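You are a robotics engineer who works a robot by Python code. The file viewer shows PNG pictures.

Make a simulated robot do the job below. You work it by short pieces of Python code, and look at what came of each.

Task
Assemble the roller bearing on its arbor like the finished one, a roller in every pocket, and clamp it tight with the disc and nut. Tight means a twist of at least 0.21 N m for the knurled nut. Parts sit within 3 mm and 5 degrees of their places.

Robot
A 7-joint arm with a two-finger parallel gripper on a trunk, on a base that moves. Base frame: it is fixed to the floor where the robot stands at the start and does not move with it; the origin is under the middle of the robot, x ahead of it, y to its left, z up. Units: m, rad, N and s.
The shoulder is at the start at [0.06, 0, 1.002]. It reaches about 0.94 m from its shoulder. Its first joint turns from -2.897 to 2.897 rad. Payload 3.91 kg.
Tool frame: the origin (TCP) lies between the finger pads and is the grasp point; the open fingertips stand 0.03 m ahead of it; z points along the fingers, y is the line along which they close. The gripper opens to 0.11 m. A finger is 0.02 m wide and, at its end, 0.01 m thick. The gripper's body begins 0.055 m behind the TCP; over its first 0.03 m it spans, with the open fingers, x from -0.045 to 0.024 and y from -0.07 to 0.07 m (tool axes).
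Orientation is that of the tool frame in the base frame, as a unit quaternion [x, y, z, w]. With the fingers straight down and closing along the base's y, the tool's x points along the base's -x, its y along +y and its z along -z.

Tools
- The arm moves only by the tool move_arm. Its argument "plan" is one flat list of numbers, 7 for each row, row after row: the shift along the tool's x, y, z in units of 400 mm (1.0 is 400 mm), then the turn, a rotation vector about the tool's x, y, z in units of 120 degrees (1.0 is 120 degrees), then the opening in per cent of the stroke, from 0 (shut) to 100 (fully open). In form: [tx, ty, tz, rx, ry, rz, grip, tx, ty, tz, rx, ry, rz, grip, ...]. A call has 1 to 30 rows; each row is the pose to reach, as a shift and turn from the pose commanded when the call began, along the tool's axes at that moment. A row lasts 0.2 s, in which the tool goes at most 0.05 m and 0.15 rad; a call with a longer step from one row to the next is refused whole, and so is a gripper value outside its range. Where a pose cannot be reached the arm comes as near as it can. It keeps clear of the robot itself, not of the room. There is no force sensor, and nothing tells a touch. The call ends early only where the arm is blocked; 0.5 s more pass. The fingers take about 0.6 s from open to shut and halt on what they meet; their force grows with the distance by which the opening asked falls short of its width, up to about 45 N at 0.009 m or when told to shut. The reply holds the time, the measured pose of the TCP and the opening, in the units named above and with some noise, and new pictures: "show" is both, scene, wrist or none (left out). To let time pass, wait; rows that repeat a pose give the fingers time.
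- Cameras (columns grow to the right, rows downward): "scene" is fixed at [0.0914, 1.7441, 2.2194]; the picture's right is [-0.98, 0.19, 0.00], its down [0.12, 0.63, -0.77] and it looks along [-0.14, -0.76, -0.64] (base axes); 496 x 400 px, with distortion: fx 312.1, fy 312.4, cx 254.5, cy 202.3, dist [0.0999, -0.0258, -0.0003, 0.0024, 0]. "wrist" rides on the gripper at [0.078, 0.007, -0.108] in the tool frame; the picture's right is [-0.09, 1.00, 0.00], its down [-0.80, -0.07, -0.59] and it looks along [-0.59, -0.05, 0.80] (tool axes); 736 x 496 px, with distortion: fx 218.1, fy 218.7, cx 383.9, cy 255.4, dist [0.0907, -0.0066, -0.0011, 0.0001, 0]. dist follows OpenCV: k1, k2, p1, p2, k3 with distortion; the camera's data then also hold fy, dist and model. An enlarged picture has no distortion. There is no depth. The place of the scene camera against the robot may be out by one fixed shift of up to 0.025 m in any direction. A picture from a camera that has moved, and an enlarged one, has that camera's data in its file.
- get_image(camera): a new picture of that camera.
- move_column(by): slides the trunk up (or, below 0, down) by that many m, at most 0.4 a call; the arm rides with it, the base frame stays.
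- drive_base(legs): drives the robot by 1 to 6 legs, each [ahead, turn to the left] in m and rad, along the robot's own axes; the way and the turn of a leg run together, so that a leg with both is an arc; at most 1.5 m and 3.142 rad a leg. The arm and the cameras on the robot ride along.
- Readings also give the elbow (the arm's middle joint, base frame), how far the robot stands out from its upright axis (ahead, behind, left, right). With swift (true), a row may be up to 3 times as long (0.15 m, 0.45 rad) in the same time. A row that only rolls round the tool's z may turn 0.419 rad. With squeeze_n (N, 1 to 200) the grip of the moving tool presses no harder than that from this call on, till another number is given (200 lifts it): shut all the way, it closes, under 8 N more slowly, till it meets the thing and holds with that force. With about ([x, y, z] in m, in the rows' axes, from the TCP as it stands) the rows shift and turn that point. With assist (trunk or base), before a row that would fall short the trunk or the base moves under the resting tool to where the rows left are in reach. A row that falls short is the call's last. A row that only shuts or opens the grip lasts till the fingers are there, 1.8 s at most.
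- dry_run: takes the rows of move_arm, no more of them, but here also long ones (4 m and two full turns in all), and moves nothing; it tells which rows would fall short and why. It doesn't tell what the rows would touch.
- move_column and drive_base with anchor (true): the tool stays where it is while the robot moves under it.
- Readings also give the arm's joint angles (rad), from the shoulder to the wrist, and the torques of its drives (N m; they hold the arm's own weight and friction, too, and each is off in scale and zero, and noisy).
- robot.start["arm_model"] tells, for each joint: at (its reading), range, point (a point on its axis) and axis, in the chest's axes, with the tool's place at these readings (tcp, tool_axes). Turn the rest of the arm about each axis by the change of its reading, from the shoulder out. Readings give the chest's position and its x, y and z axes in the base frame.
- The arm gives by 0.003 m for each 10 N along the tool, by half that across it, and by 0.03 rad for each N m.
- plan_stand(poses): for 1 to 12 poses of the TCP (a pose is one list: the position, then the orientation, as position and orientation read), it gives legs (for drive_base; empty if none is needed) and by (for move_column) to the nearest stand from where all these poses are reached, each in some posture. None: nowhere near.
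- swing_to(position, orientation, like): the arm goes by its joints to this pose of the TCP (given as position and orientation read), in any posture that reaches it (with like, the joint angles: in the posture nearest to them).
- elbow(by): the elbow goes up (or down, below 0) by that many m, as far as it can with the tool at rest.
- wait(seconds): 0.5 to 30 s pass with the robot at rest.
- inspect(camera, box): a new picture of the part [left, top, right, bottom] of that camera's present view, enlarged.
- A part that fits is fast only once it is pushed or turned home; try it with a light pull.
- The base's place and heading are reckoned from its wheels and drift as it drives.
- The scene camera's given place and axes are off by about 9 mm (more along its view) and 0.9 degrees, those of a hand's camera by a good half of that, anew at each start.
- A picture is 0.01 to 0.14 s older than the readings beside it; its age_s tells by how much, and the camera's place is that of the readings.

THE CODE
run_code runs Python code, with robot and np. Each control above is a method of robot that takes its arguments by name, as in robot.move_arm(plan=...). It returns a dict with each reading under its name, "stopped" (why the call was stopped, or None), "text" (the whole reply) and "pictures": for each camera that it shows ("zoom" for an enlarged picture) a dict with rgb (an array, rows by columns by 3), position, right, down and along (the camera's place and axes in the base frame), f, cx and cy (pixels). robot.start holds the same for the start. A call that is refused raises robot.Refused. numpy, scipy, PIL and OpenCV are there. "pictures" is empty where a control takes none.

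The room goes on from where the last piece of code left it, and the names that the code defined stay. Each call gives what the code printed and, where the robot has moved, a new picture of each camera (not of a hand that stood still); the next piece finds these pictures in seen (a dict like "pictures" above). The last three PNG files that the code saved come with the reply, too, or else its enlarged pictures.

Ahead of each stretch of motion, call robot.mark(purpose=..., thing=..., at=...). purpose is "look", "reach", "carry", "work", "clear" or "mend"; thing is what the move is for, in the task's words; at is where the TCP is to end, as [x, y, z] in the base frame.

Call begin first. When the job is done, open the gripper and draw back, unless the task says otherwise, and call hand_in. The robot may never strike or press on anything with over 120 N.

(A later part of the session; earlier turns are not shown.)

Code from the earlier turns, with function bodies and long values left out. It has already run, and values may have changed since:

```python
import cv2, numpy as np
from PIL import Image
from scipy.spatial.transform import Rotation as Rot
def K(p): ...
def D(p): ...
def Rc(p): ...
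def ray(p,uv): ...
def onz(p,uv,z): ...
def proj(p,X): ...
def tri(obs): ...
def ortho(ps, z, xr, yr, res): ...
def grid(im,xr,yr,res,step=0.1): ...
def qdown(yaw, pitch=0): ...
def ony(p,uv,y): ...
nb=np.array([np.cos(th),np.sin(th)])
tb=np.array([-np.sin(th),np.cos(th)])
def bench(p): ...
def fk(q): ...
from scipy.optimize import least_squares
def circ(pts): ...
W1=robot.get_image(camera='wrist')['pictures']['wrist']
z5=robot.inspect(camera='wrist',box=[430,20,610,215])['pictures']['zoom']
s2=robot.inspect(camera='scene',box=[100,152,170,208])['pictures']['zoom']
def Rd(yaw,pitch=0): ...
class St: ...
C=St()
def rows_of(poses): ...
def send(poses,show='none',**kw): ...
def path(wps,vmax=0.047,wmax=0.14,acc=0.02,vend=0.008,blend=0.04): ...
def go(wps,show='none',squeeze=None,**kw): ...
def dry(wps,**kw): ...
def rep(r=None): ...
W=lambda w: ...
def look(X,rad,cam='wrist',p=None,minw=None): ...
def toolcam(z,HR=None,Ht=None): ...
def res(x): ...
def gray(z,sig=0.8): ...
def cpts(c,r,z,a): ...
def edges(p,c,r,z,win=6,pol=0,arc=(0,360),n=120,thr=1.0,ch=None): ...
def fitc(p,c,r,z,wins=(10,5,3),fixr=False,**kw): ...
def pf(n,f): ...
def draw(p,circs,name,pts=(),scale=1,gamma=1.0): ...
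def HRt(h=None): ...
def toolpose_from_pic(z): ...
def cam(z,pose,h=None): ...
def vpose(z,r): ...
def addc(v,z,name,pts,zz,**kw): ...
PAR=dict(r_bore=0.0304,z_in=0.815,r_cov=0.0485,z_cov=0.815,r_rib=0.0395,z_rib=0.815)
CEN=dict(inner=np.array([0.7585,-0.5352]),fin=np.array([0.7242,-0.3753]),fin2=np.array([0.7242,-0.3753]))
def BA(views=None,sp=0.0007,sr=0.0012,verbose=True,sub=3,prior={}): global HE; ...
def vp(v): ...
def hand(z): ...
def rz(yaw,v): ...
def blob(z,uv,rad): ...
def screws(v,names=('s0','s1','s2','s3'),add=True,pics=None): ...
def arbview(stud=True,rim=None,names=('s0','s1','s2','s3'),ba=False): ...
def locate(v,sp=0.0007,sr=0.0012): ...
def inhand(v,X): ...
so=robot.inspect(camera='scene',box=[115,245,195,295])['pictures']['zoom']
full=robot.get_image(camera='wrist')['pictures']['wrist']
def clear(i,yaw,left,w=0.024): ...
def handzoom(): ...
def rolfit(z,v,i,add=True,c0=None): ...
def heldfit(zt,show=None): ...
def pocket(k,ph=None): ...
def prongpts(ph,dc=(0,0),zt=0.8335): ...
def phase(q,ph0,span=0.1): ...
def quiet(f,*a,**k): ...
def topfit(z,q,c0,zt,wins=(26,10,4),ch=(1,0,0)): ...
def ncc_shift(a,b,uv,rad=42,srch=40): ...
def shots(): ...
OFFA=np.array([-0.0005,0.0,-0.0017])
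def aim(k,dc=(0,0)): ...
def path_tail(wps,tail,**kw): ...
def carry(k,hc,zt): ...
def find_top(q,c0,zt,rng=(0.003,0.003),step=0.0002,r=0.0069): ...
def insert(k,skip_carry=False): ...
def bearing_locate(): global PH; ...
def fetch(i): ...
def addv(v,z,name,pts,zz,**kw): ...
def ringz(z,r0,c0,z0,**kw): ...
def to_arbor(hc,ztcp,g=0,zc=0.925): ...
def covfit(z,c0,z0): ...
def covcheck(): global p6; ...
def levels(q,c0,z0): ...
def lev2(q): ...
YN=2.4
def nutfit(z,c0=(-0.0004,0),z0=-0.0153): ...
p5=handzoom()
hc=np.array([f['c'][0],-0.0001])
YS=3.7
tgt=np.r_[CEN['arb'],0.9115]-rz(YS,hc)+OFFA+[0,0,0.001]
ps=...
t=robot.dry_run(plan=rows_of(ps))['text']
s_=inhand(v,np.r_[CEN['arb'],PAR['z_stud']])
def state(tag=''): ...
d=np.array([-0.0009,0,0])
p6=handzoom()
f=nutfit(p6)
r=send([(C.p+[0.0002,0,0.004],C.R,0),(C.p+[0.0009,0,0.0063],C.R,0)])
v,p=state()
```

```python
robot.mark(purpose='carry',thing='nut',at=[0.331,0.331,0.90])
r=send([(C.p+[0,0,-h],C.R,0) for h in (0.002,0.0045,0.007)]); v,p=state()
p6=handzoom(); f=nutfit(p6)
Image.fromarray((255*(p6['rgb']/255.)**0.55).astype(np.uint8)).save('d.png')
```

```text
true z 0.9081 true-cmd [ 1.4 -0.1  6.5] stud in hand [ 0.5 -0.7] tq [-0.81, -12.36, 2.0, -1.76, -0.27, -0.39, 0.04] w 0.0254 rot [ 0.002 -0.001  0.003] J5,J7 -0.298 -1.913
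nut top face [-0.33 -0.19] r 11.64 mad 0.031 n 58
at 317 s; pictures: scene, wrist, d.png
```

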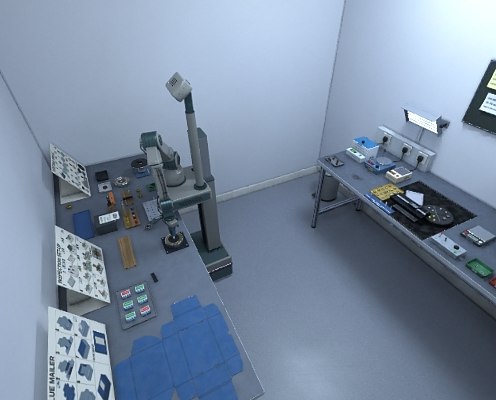

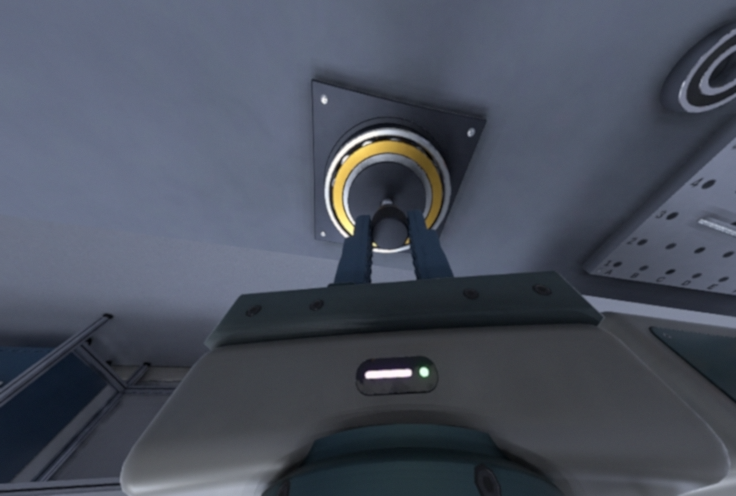

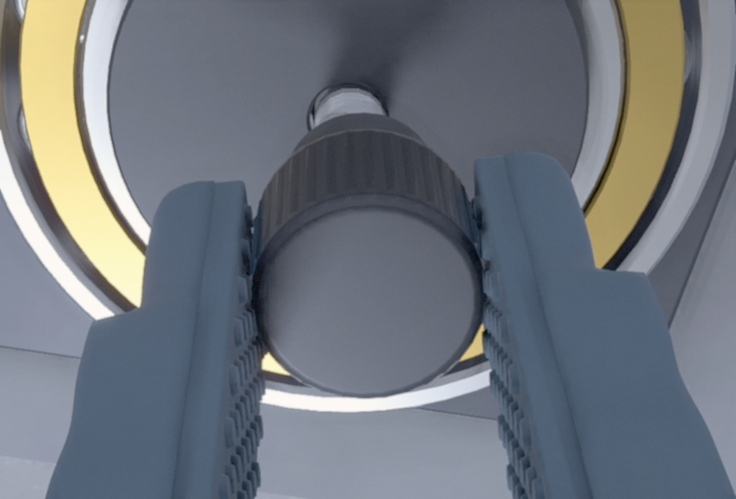

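```python
robot.mark(purpose='work',thing='nut',at=[0.331,0.331,0.90])
b=C.p.copy(); b[2]=0.905
r=send([(b+[dx,0.0001,0],C.R,0) for dx in (-0.0002,-0.0005,-0.0008)]); v,p=state()
p6=handzoom(); f=nutfit(p6)
Image.fromarray((255*(p6['rgb']/255.)**0.55).astype(np.uint8)).save('d.png')
```

```text
true z 0.9079 true-cmd [ 2.1 -0.   2.9] stud in hand [ 0.5 -0.6] tq [-1.66, -17.67, 2.94, -2.98, -0.03, -0.39, 0.06] w 0.0253 rot [ 0.001 -0.002  0.003] J5,J7 -0.298 -1.909
nut top face [-0.22 -0.19] r 11.66 mad 0.037 n 58
at 317 s; pictures: scene, wrist, d.png
```

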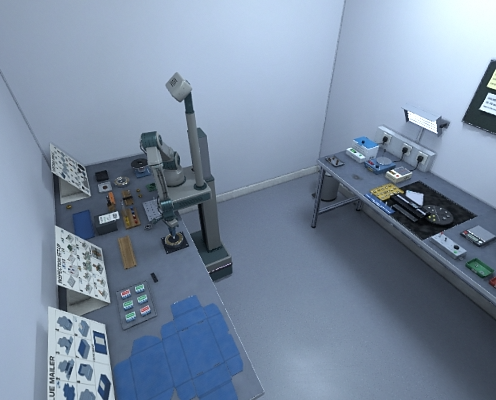

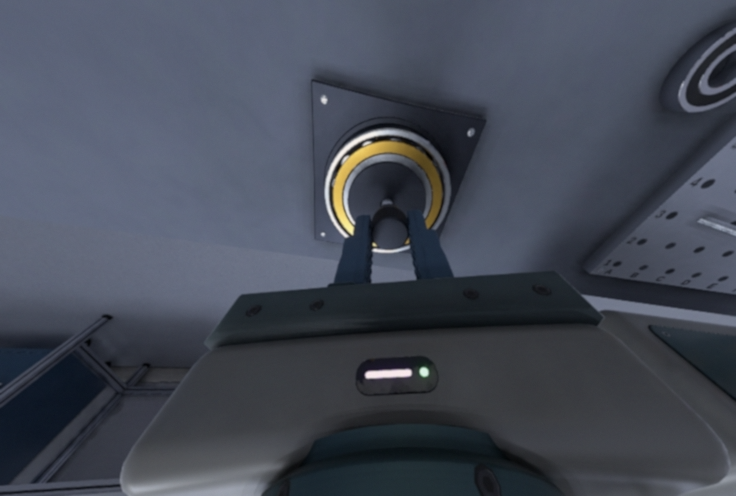

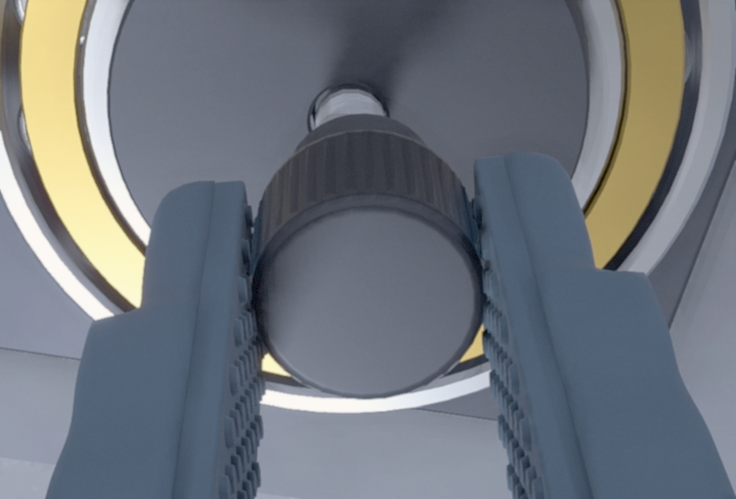

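```python
C.yaw=YS
def turn(dyaw,dz=0,g=None,step=0.35,dxy=(0,0),**kw):
    n=int(np.ceil(abs(dyaw)/step-1e-9)); g=C.g if g is None else g
    ps=[(C.p+np.r_[dxy,dz]*(i+1)/n,Rd(C.yaw+dyaw*(i+1)/n),g) for i in range(n)]
    r=send(ps,**kw); C.yaw+=dyaw; return r
r=turn(-1.2,step=0.3); v,p=state()
p6=handzoom(); f=nutfit(p6)
Image.fromarray((255*(p6['rgb']/255.)**0.55).astype(np.uint8)).save('d.png')
```

```text
true z 0.9080 true-cmd [1.  0.9 3. ] stud in hand [-0.8  0.4] tq [-0.86, -18.69, 0.4, -2.88, -0.11, -0.12, 0.01] w 0.0253 rot [ 0.003 -0.003  0.001] J5,J7 0.185 -1.147
nut top face [-0.24  0.01] r 11.76 mad 0.043 n 58
at 318 s; pictures: scene, wrist, d.png
```

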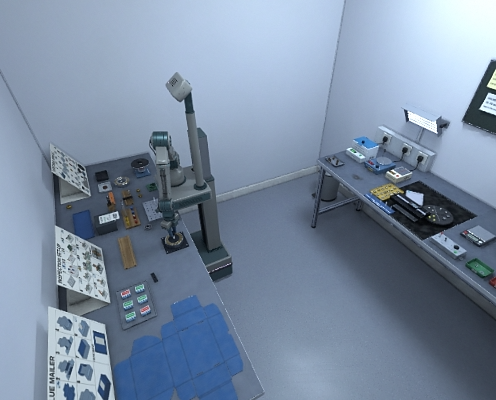

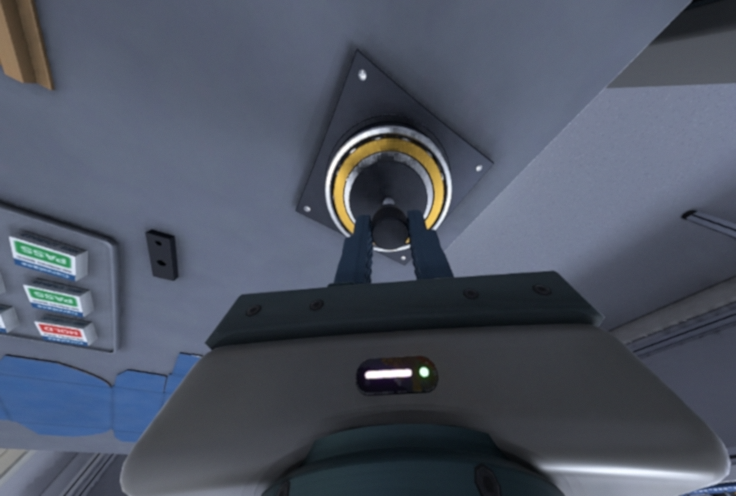

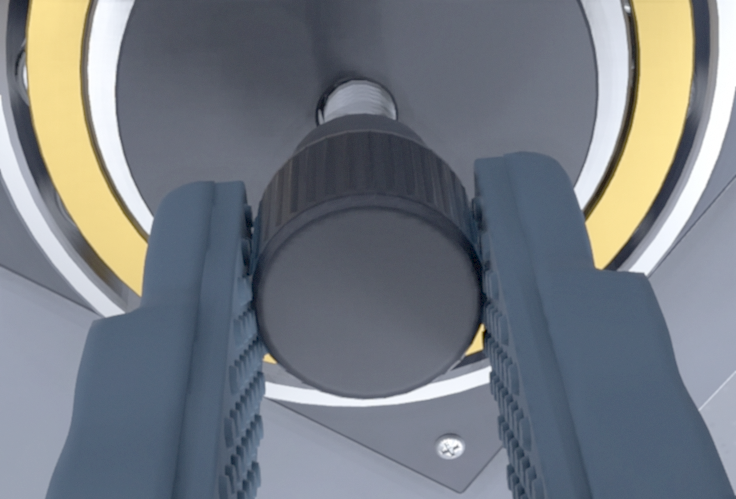

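```python
ps=[(C.p+[0.0003,-0.0005,0],Rd(C.yaw-0.14-0.36*i),0) for i in range(7)]
r=send(ps); C.yaw-=0.14+0.36*6; v,p=state(); print(C.yaw,r['text'].split('\n')[7])
p6=handzoom(); f=nutfit(p6)
Image.fromarray((255*(p6['rgb']/255.)**0.55).astype(np.uint8)).save('d.png')
```

```text
true z 0.9083 true-cmd [-0.1  0.   3.3] stud in hand [1.5 0.2] tq [-0.87, -18.53, -2.65, -2.4, -0.07, -0.07, 0.03] w 0.0253 rot [ 0.002  0.002 -0.006] J5,J7 0.946 0.489
0.19999999999999973 joints allow a turn about the tool's z of: [1.745, -5.411]
nut top face [-0.95 -0.13] r 12.30 mad 0.152 n 59
at 320 s; pictures: scene, wrist, d.png
```

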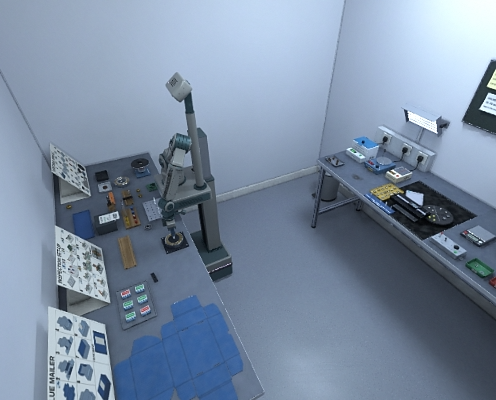

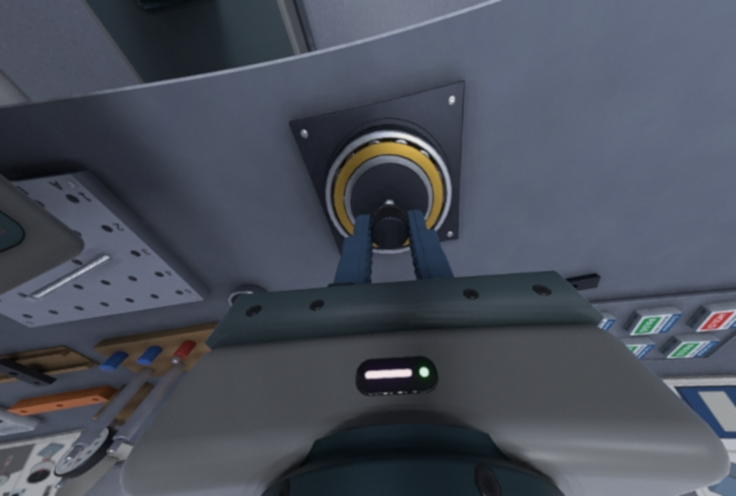

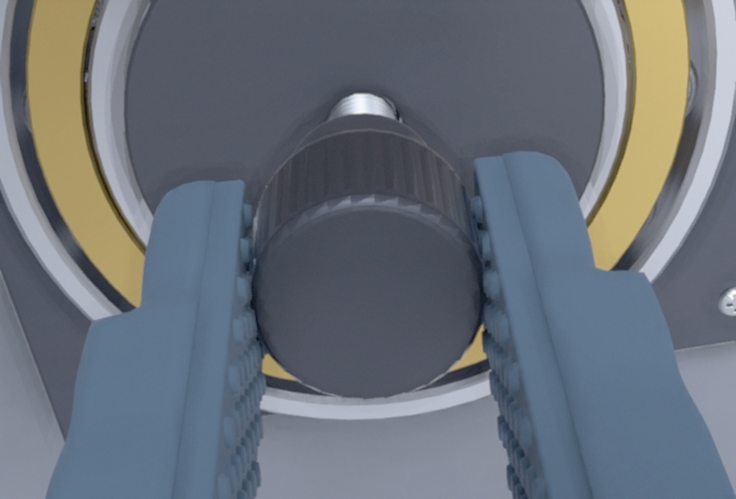

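```python
HN=np.array([-0.0003,-0.00013])
def off_now():
    v,p=state(); e=rz(C.yaw,inhand(v,np.r_[CEN['arb'],0.863])[:2]-HN); print('   nut->stud world mm',np.round(e[:2]*1e3,2)); return e,p
b=C.p.copy(); b[2]=0.9062; e=np.array([0.0017,0.00065,0])
r=send([(b+e*f_,C.R,0) for f_ in (0.0,0.4,0.8,0.9)]); e,p=off_now()
p6=handzoom(); Image.fromarray((255*(p6['rgb']/255.)**0.55).astype(np.uint8)).save('d.png')
```

```text
true z 0.9082 true-cmd [-0.6  0.7  2. ] stud in hand [ 0.3 -0.7] tq [-0.63, -19.84, -3.46, -3.25, -0.21, -0.03, 0.04] w 0.0253 rot [-0.002  0.002  0.   ] J5,J7 0.937 0.489
   nut->stud world mm [ 0.73 -0.45]
at 321 s; pictures: scene, wrist, d.png
```

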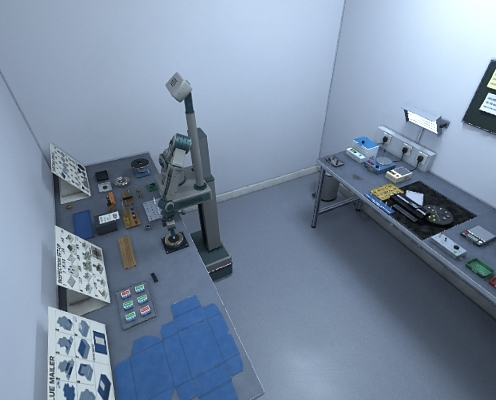

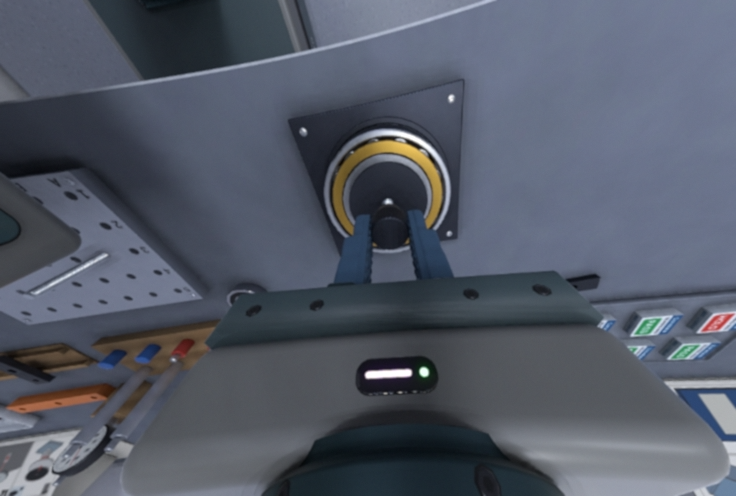

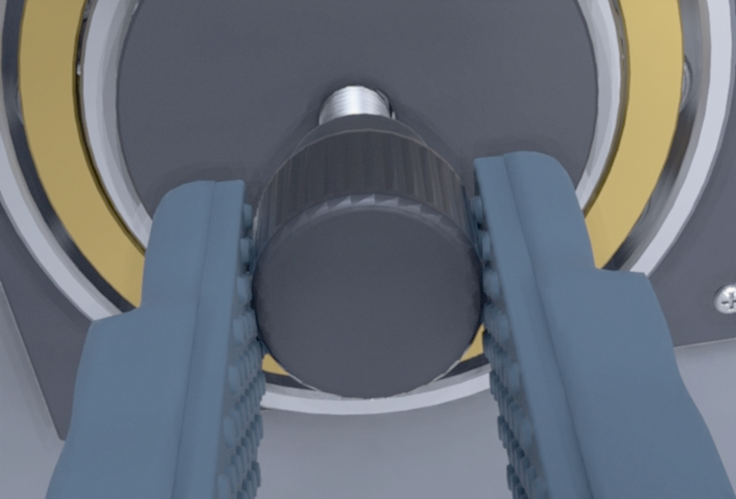

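```python
for it in range(3):
    r=send([(C.p+e*0.8,C.R,0),(C.p+e*0.8,C.R,0)]); e,p=off_now()
    if p[2]<0.9075 or np.linalg.norm(e)<0.00025: break
p6=handzoom(); Image.fromarray((255*(p6['rgb']/255.)**0.55).astype(np.uint8)).save('d.png')
```

```text
true z 0.9082 true-cmd [-0.2  0.5  2. ] stud in hand [-0.6 -0.1] tq [-1.23, -20.66, -2.72, -2.29, -0.07, -0.01, 0.04] w 0.0253 rot [-0.     0.002  0.   ] J5,J7 0.939 0.483
   nut->stud world mm [-0.34  0.01]
 true z 0.9082 true-cmd [-0.  0.  2.] stud in hand [-0.4  0.5] tq [-0.6, -19.62, -3.41, -3.04, -0.13, 0.13, 0.05] w 0.0253 rot [-0.002  0.002  0.   ] J5,J7 0.939 0.485
   nut->stud world mm [-0.24  0.55]
 true z 0.9082 true-cmd [ 0.1 -0.1  2. ] stud in hand [-0.4  0.1] tq [-0.38, -19.86, -3.51, -3.27, -0.2, 0.04, 0.04] w 0.0253 rot [-0.002  0.002  0.   ] J5,J7 0.937 0.487
   nut->stud world mm [-0.19  0.22]
at 323 s; pictures: scene, wrist, d.png
```

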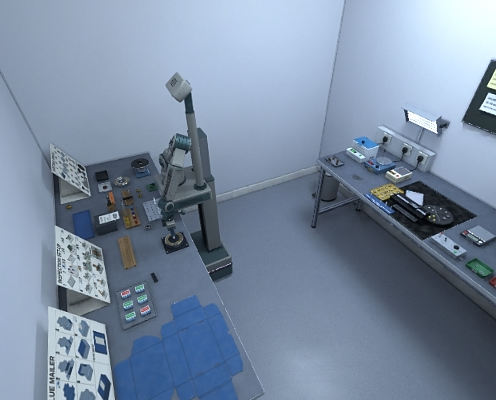

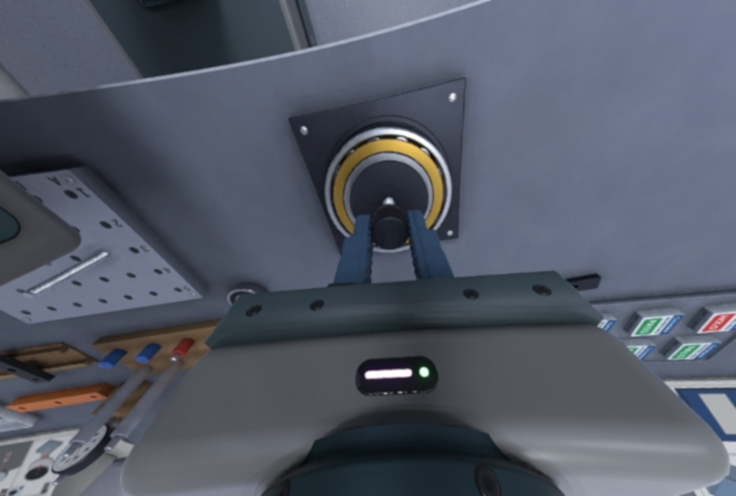

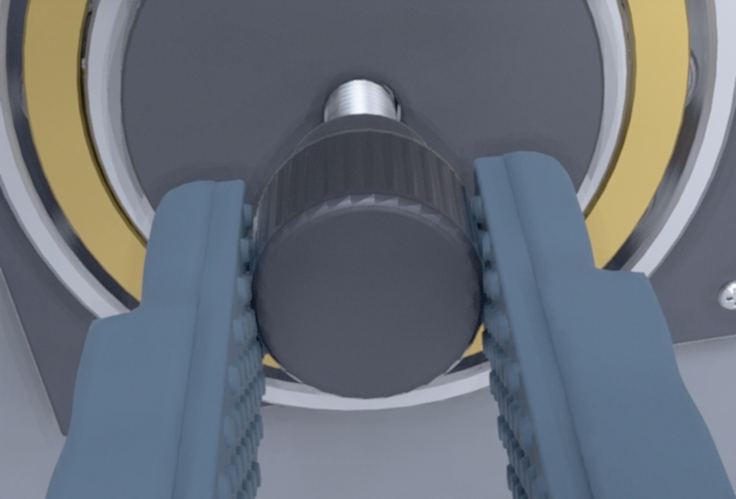

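```python
t1=robot.inspect(camera='scene',box=[55,195,95,227])['pictures']['zoom']
t2=robot.inspect(camera='scene',box=[125,180,165,212])['pictures']['zoom']
t3=robot.inspect(camera='scene',box=[52,222,116,274])['pictures']['zoom']
t4=robot.inspect(camera='scene',box=[52,255,116,307])['pictures']['zoom']
Image.fromarray(np.hstack([t1['rgb'],t2['rgb']])).save('d.png')
Image.fromarray(np.hstack([cv2.resize(np.ascontiguousarray(np.rot90(t_['rgb'],-1)),None,fx=2,fy=2,interpolation=cv2.INTER_CUBIC) for t_ in (t4,t3)])).save('e.png')
Image.fromarray(full['rgb'][215:295,180:280]).resize((1000,800),Image.BICUBIC).save('n.png')
```

```text
at 323 s; pictures: d.png, e.png, n.png
```

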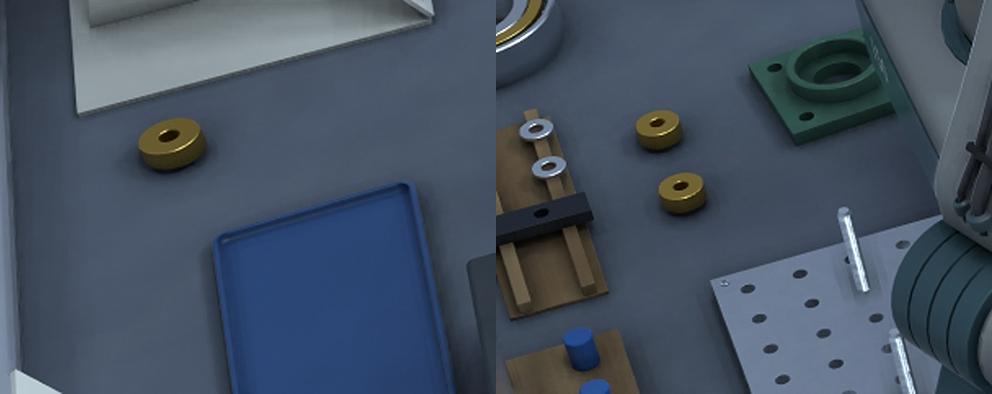

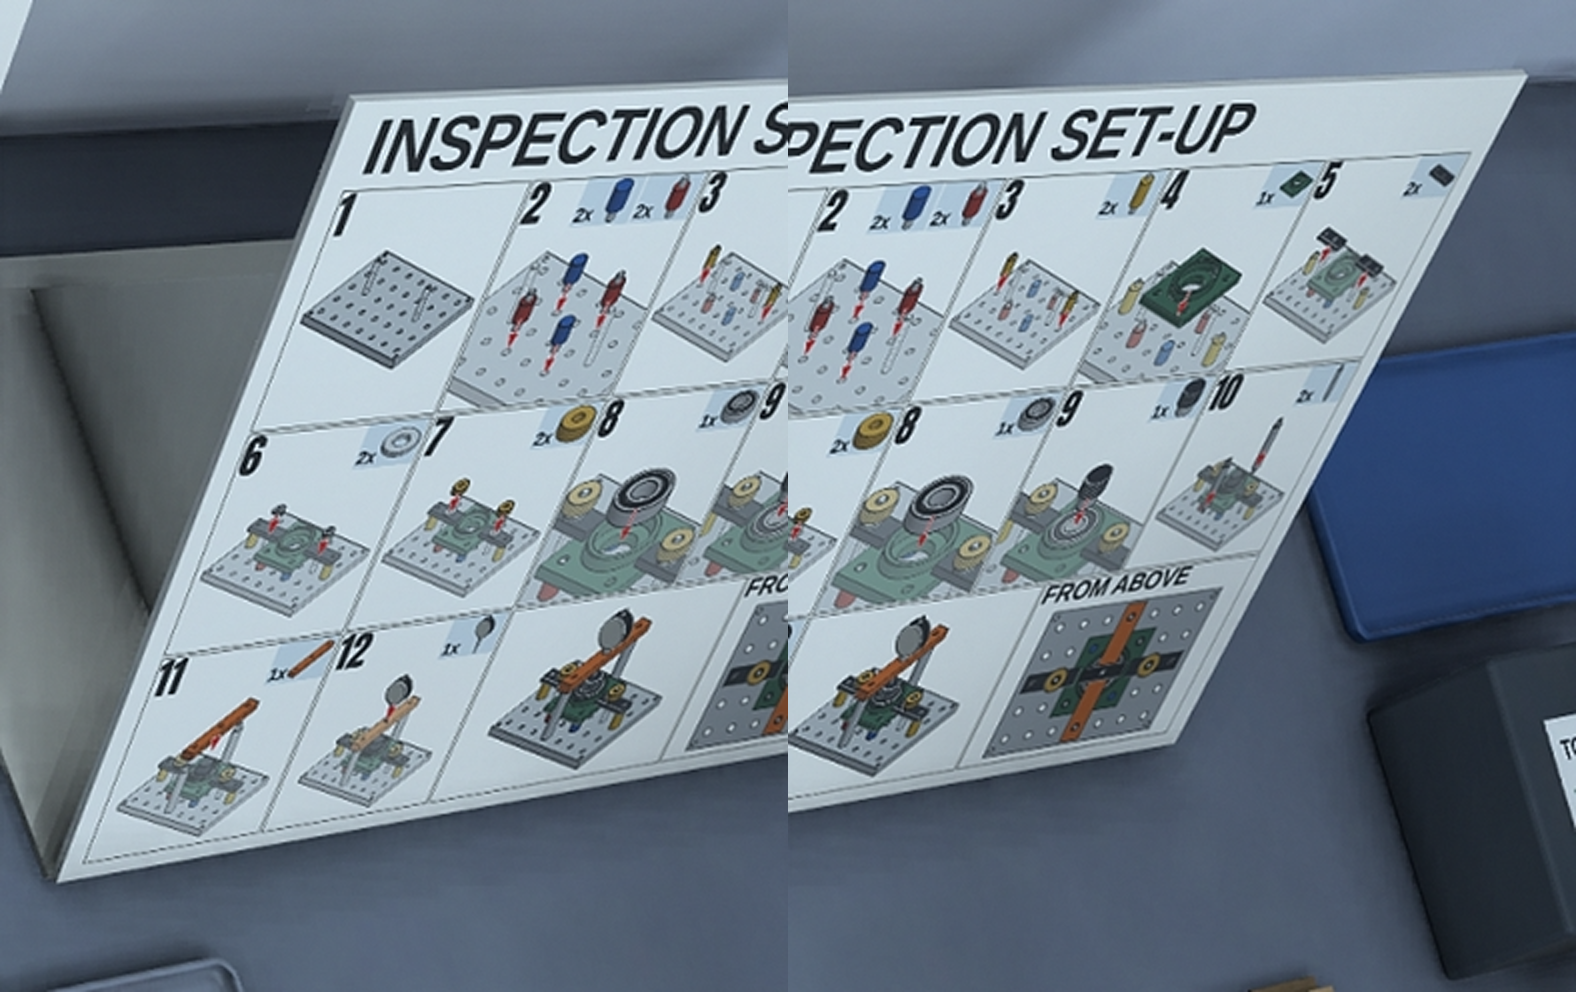

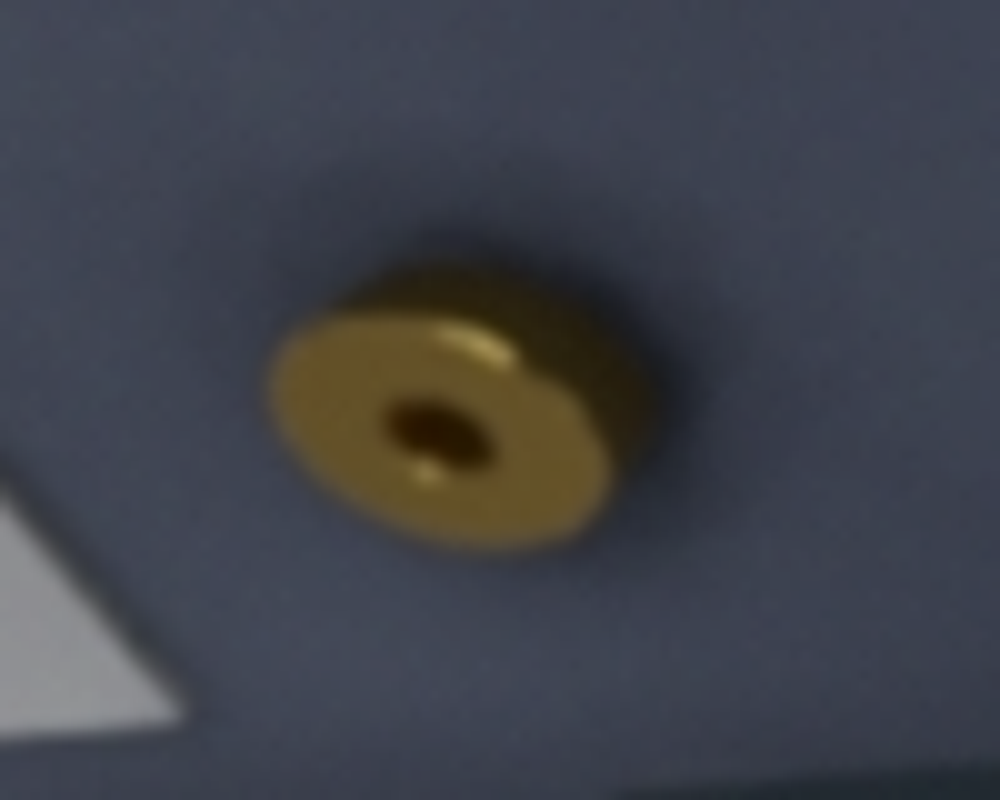

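```python
qf=cam(full,vp('18'))
for zz in (0.81,0.814,0.818):
    c,r_=circ(onz(qf,(np.array([(268,390),(370,312),(540,375),(613,485),(500,549),(350,490)])+0.5)/10-0.5+[180,215],zz)); print(zz,c,r_,'hole',circ(onz(qf,(np.array([(386,420),(430,398),(497,450),(460,472)])+0.5)/10-0.5+[180,215],zz))[1])
print('side bottom',onz(qf,(np.array([(663,400),(450,255)])+0.5)/10-0.5+[180,215],0.801))
robot.mark(purpose='mend',thing='black plug of the inspection set-up',at=[0.5635,0.2089,0.8438])
tgt=np.array([0.5635,0.2084,0.8428])
ps=path_tail([(np.r_[C.p[:2],0.945],Rd(C.yaw+0.1),0),(np.r_[tgt[:2],0.93],Rd(YN),0),(tgt,Rd(YN),0)],[0.02,0.012,0.006,0.002,0],blend=[0.02,0.03],vend=0.01,acc=0.013)
t=robot.dry_run(plan=rows_of(ps))['text']; print(len(ps),t); assert 'every row' in t
r=send(ps); C.yaw=YN; rep()
p6=handzoom(); Image.fromarray((255*(np.hstack([p5['rgb'],p6['rgb']])/255.)**0.55).astype(np.uint8)).save('d.png')
```

```text
0.81 [ 1.0468 -0.1542] 0.016349676513298186 hole 0.005325335003477356
0.814 [ 1.0432 -0.1514] 0.016035602150158777 hole 0.005223036269984396
0.818 [ 1.0397 -0.1486] 0.015721527787013995 hole 0.005120737536557611
side bottom [[ 1.0449 -0.1361  0.801 ]
 [ 1.0282 -0.1548  0.801 ]]
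24 every row is in reach
t 328.3 cmd [0.5635 0.2084 0.8428] err mm [-2.   1.9  1. ] rot err [ 0.002 -0.001  0.003] w 0.0253 
 q [-0.586, 0.796, -0.037, 2.204, 0.187, 0.143, -1.73] tq [-0.7, -22.42, 1.22, -1.7, -0.09, -0.09, 0.04] chest z 1.1513
at 328 s; pictures: scene, wrist, d.png
```

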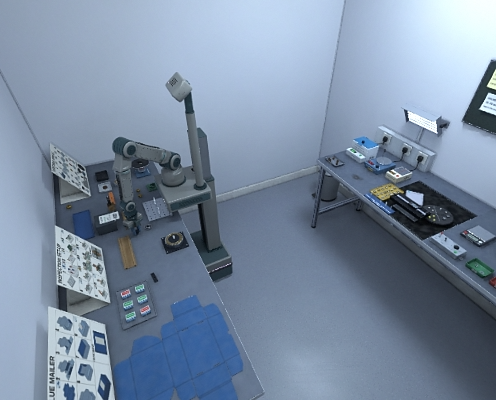

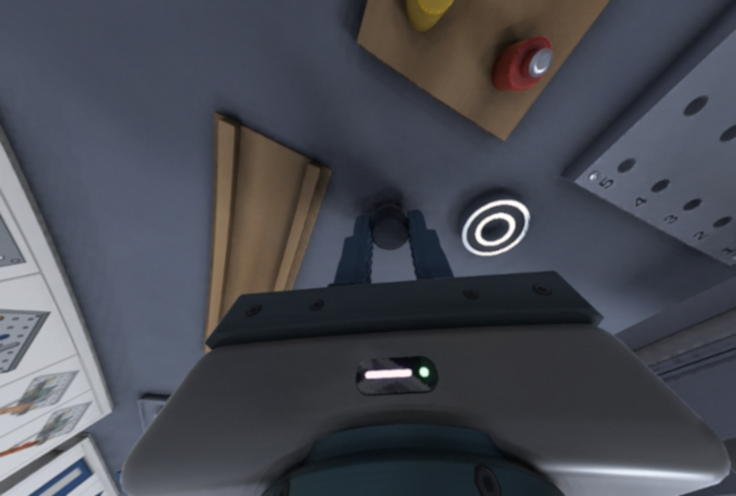

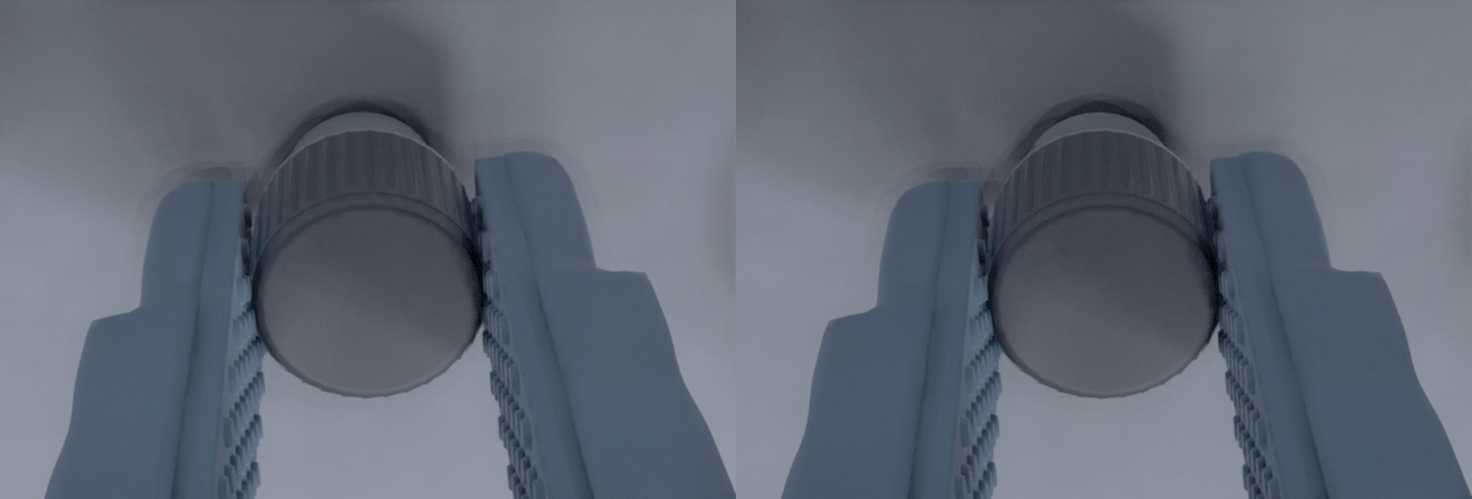

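```python
r=send([(C.p,C.R,W(0.044))]); rep()
q5=cam(z5,vp('0'))
zp=0.8135
print('plate hole pitch',np.linalg.norm(onz(q5,(218,263),zp)-onz(q5,(452,242),zp))/6)
for b_,t_ in (((269,166),(298,167)),((438,151),(487,149))):
    B=onz(q5,b_,zp); zt_=least_squares(lambda z:onz(q5,t_,z[0])[:2]-B[:2],[0.86]).x[0]; print('pin',B,'top',zt_)
    rb=rz(-0.2956,B[:2]-np.array([0.2509,-0.0983])); print('  in chest axes',rb)
for zs_ in (0.96,0.975,0.99): print('shelf top front edge',zs_,[rz(-0.2956,onz(q5,uv,zs_)[:2]-np.array([0.2509,-0.0983]))[:2] for uv in ((205,86),(500,52),(730,25))])
u1=robot.inspect(camera='scene',box=[135,170,205,226])['pictures']['zoom']
u2=robot.inspect(camera='wrist',box=[560,90,736,400])['pictures']['zoom']
cb=np.array([1.0432,-0.1514])
for pit in (0,0.12,0.17,0.22):
    print(pit,robot.dry_run(plan=rows_of([(np.r_[C.p[:2],0.975],C.R,40),([0.8,0.0,0.975],Rd(1.0,pit/2),40),(np.r_[cb,0.975],Rd(-0.1,pit),40),(np.r_[cb,0.8325],Rd(-0.1,pit),40)]))['text'])
```

```text
t 328.9 cmd [0.5635 0.2084 0.8428] err mm [-1.9  2.2  0.9] rot err [ 0.002 -0.001  0.003] w 0.0442 
 q [-0.588, 0.798, -0.037, 2.203, 0.187, 0.143, -1.728] tq [-0.64, -21.77, 1.11, -1.87, -0.15, -0.01, 0.04] chest z 1.1513
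plate hole pitch 0.029946204817399458
pin [ 0.4682 -0.0722  0.8135] top 0.8685482073615703
  in chest axes [ 0.2155 -0.0383  0.    ]
pin [0.4357 0.0436 0.8135] top 0.8687345688415599
  in chest axes [0.2181 0.0819 0.    ]
shelf top front edge 0.96 [array([ 0.1728, -0.1256]), array([0.1736, 0.017 ]), array([0.174 , 0.1239])]
shelf top front edge 0.975 [array([ 0.1735, -0.1294]), array([0.1742, 0.0078]), array([0.1746, 0.1107])]
shelf top front edge 0.99 [array([ 0.1742, -0.1332]), array([ 0.1749, -0.0014]), array([0.1753, 0.0975])]
0 would fall short: row 3, 4 (row 3: the arm is stretched; short by 0.007 m and 0.017 rad; no clear posture reaches the last pose from here; it does with the base 0.1 m ahead and 0.0 to the left; it does with the tool turned by [-0.052, -0.524, 0.0] rad about the base axes; with assist the robot looks for a place from which the rows are in reach)
0.12 every row is in reach
0.17 every row is in reach
0.22 every row is in reach
at 329 s; pictures: scene, wrist, 882_zoom.png, 883_zoom.png
```

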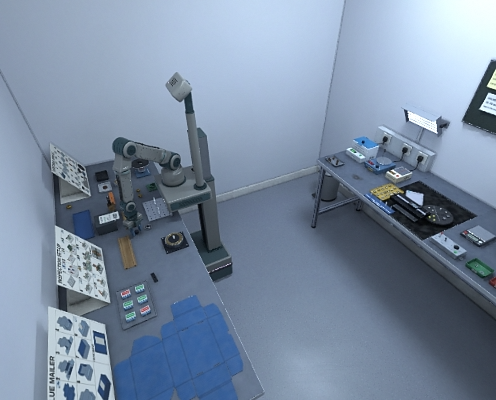

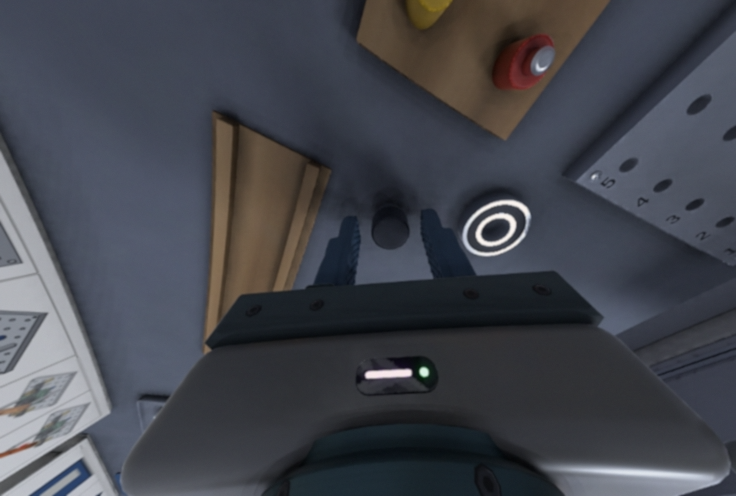

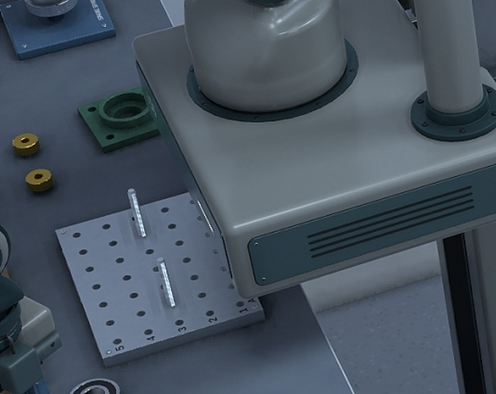

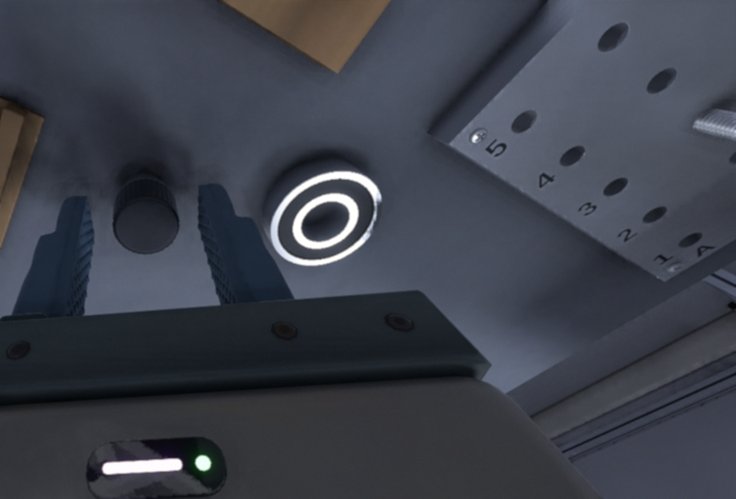

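```python
u3=robot.inspect(camera='scene',box=[42,138,106,216])['pictures']['zoom']
Image.fromarray(u3['rgb']).resize((992,788),Image.BICUBIC).save('d.png')
Image.fromarray((255*(full['rgb'][60:360,0:330]/255.)**0.8).astype(np.uint8)).resize((1320,1200),Image.BICUBIC).save('e.png')
Image.fromarray(W1['rgb'][230:380,170:420]).resize((1250,750),Image.BICUBIC).save('n.png')
```

```text
at 329 s; pictures: d.png, e.png, n.png
```

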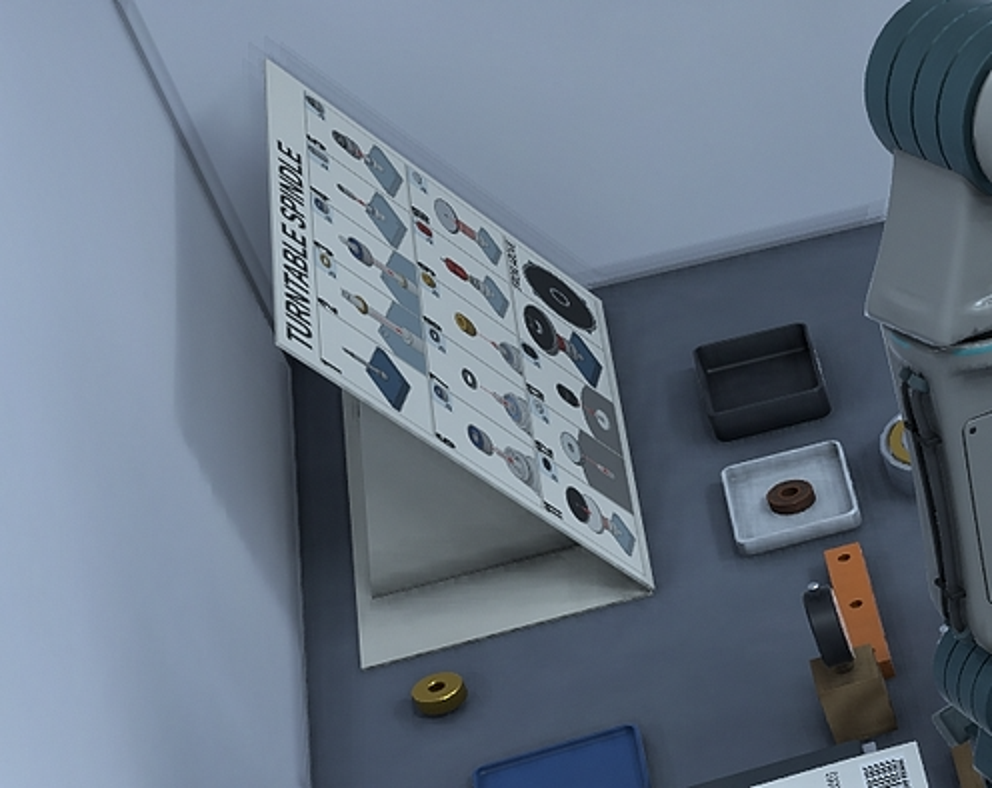

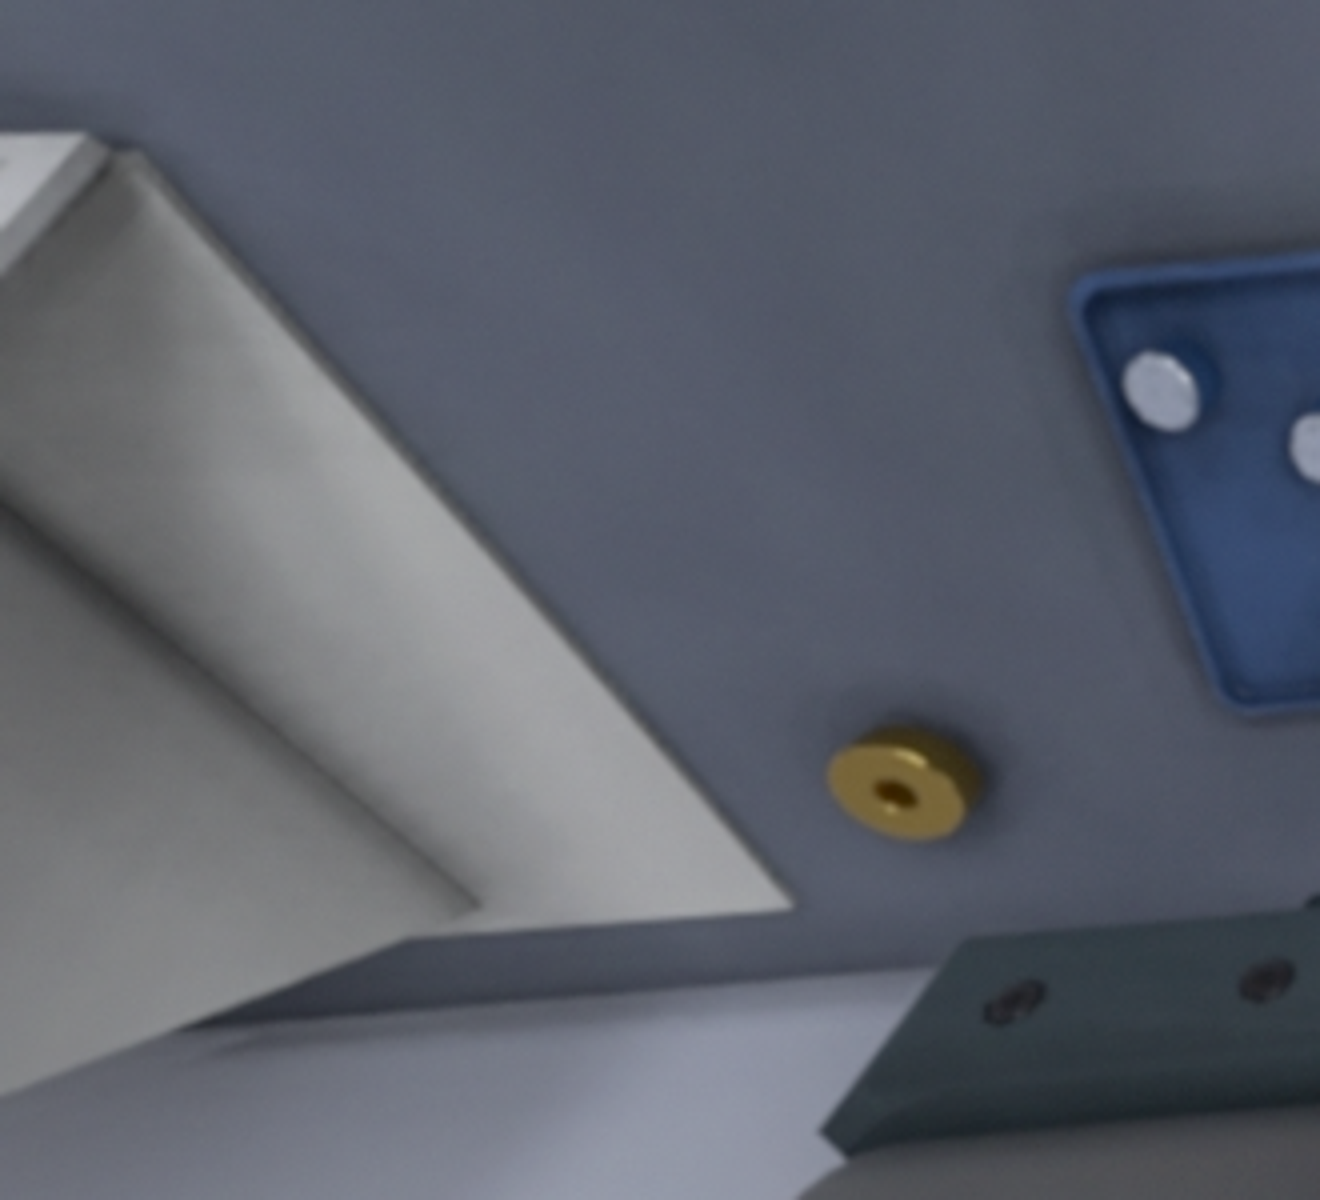

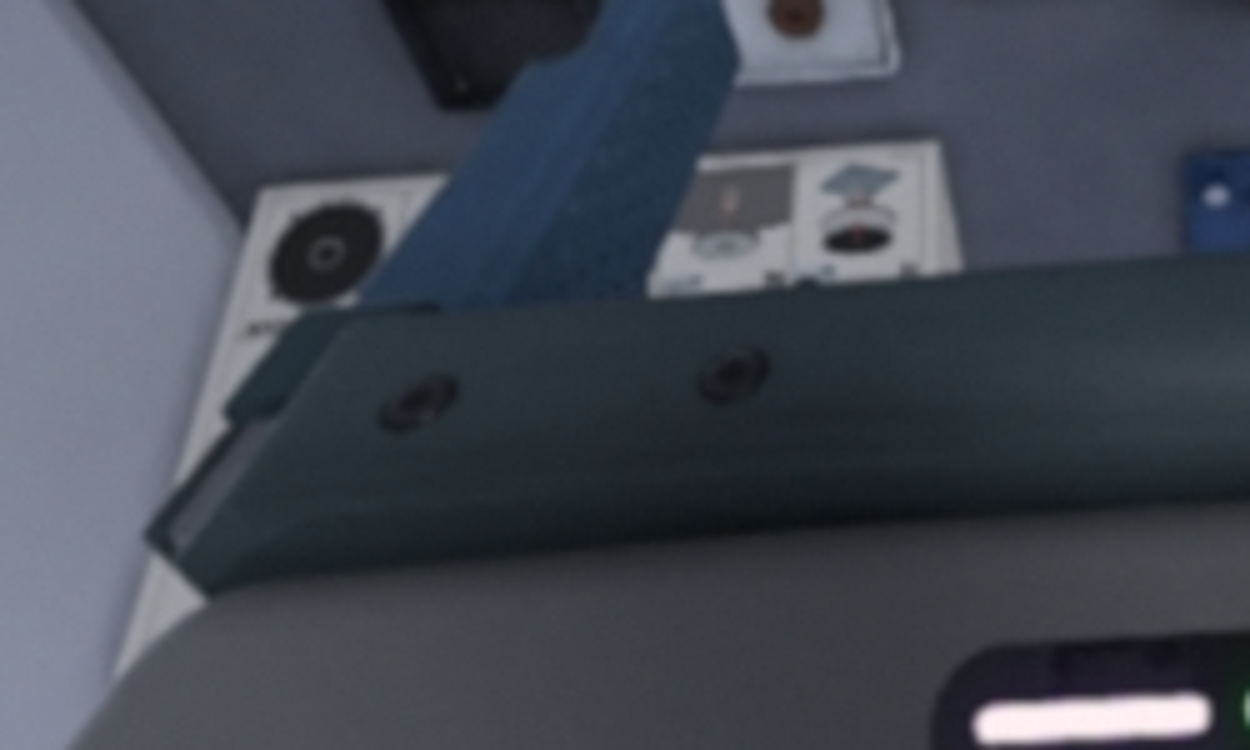

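```python
def bt(X): X=np.array(X); return np.round([X[:2]@nb-0.298,X[:2]@tb,X[2]],4)
fp=lambda uv:(np.array(uv)+0.5)/4-0.5+[0,60]
A1=onz(qf,fp((135,152)),0.801);A2=onz(qf,fp((793,904)),0.801);A3=onz(qf,fp((85,133)),0.803)
print('base front corner',bt(A1),'base back corner',bt(A2),'panel corner',bt(A3),'nut',bt([1.0432,-0.1514,0.814]))
print('wall foot',bt(onz(qf,fp((900,972)),0.7985)),bt(onz(qf,fp((400,1012)),0.7985)))
h2_=lambda uv:(np.array(uv)+0.5)/2-0.5
pts=[(u3,h2_((362,667)),A2),(u3,h2_((653,591)),A1),(u3,h2_((438,686)),[1.0432,-0.1514,0.814]),(s2,(143,134),[0.7582,-0.539,0.822]),(s2,(155,203),[0.7251,-0.383,0.8265]),
     (so,(322,82),[0.4054,0.2903,0.809]),(u1,(133,191),[0.4682,-0.0722,0.8685]),(u1,(163,260),[0.4357,0.0436,0.8685]),(so,(85,129),[0.5887,0.4301,0.812]),(so,(65,60),[0.6173,0.3321,0.8125]),(so,(340,174),[0.3518,0.5354,0.8265])]
pts[5]=(so,(322,82),np.r_[CEN['s3'],0.809])
def scam(z,x):
    q=dict(z); R=Rot.from_rotvec(x[:3]).as_matrix()@Rc(z); q['right'],q['down'],q['along']=R.T; q['position']=z['position']+x[3:]; return q
s=least_squares(lambda x:np.r_[np.concatenate([proj(scam(z,x),X)-uv for z,uv,X in pts])/1.5,x[:3]/0.02,x[3:]/0.02],np.zeros(6),x_scale=1e-3,loss='soft_l1'); SX=s.x; print(SX,np.round(s.fun[:-6]*1.5,1))
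qs=scam(u3,SX)
def ont(q,uv,t):
    d=ray(q,uv);o=q['position']; return o+d*(t-o[:2]@tb)/(d[:2]@tb)
t0=bt(A1)[1];t1_=bt(A2)[1]
for t_ in (t0,t1_): print('top corner',bt(ont(qs,h2_((275,344)),t_)))
print('far bottom corner',bt(onz(qs,h2_((600,297)),0.801)),'far top',[bt(onz(qs,h2_((266,58)),z_)) for z_ in (1.06,1.08,1.10)],'near top',[bt(onz(qs,h2_((275,344)),z_)) for z_ in (1.06,1.08,1.10)])
print('wall',bt(onz(qs,h2_((310,760)),0.7985)),bt(onz(qs,h2_((295,450)),0.7985)))
```

```text
base front corner [ 0.5192 -0.502   0.801 ] base back corner [ 0.7077 -0.5043  0.801 ] panel corner [ 0.5166 -0.5048  0.803 ] nut [ 0.66   -0.4398  0.814 ]
wall foot [ 0.7444 -0.4916  0.7985] [ 0.7426 -0.6496  0.7985]
[-0.0094  0.0045 -0.0024  0.0139  0.0205  0.0147] [ 0.3  0.2 -0.2  1.2 -0.9 -0.1  1.  -1.9  0.4 -0.1  1.4  0.2  0.1  0.4 -1.8  0.6 -0.7  3.  -0.1 -0.9  0.1 -2.2]
top corner [ 0.6704 -0.502   1.0611]
top corner [ 0.6708 -0.5043  1.0599]
far bottom corner [ 0.5164 -0.9385  0.801 ] far top [array([ 0.6675, -0.9307,  1.06  ]), array([ 0.6613, -0.8865,  1.08  ]), array([ 0.655 , -0.8423,  1.1   ])] near top [array([ 0.6708, -0.5041,  1.06  ]), array([ 0.6645, -0.4672,  1.08  ]), array([ 0.6582, -0.4303,  1.1   ])]
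wall [ 0.7442 -0.4158  0.7985] [ 0.743  -0.8189  0.7985]
at 329 s; pictures: none, as the robot has not moved
```

```python
fw=robot.get_image(camera='wrist')['pictures']['wrist']; HR,Ht=HRt(); qt=toolcam(fw,HR,Ht)
def onx(q,uv,x): d=ray(q,uv);o=q['position']; return o+d*(x-o[0])/d[0]
for uv in ((240,294),(553,272),(207,343),(603,318)): print(uv,onz(qt,uv,-0.055),onx(qt,uv,0.02),onx(qt,uv,0.024))
for uv in ((213,350),(600,326),(125,470),(727,455)): print(uv,onx(qt,uv,0.024),onx(qt,uv,0.03))
u4=robot.inspect(camera='scene',box=[105,165,170,240])['pictures']['zoom']; qs=scam(u4,SX)
im=cv2.resize(u4['rgb'],None,fx=2.5,fy=2.5,interpolation=cv2.INTER_CUBIC)
P0=np.array(C.last['position'])
def dot(Xt,col):
    u=(proj(qs,P0+C.R.apply(Xt))+0.5)*2.5-0.5; cv2.circle(im,(int(u[0]),int(u[1])),3,col,-1)
for x in (-0.045,0.024):
    for y in (-0.07,0.07):
        for z_ in (-0.055,-0.085): dot([x,y,z_],(255,0,0))
for z_ in (0.03,0,-0.055,-0.085,-0.135,-0.205): dot([0,0,z_],(0,255,0))
dot(Ht,(255,255,0))
Image.fromarray(im).save('d.png')
```

```text
(240, 294) [ 0.0234 -0.0541 -0.055 ] [ 0.02   -0.0576 -0.0514] [ 0.024  -0.0534 -0.0557]
(553, 272) [ 0.0224  0.0535 -0.055 ] [ 0.02    0.0558 -0.0524] [ 0.024   0.052  -0.0567]
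(207, 343) [-0.0026 -0.0797 -0.055 ] [ 0.02   -0.0565 -0.0713] [ 0.024  -0.0524 -0.0742]
(603, 318) [-0.003   0.0785 -0.055 ] [ 0.02    0.0564 -0.0715] [ 0.024   0.0526 -0.0744]
(213, 350) [ 0.024  -0.0492 -0.0765] [ 0.03   -0.0434 -0.0806]
(600, 326) [ 0.024   0.0503 -0.0766] [ 0.03    0.0448 -0.0806]
(125, 470) [ 0.024  -0.0499 -0.0985] [ 0.03   -0.044  -0.1001]
(727, 455) [ 0.024   0.0498 -0.0991] [ 0.03    0.0444 -0.1006]
at 329 s; pictures: d.png
```

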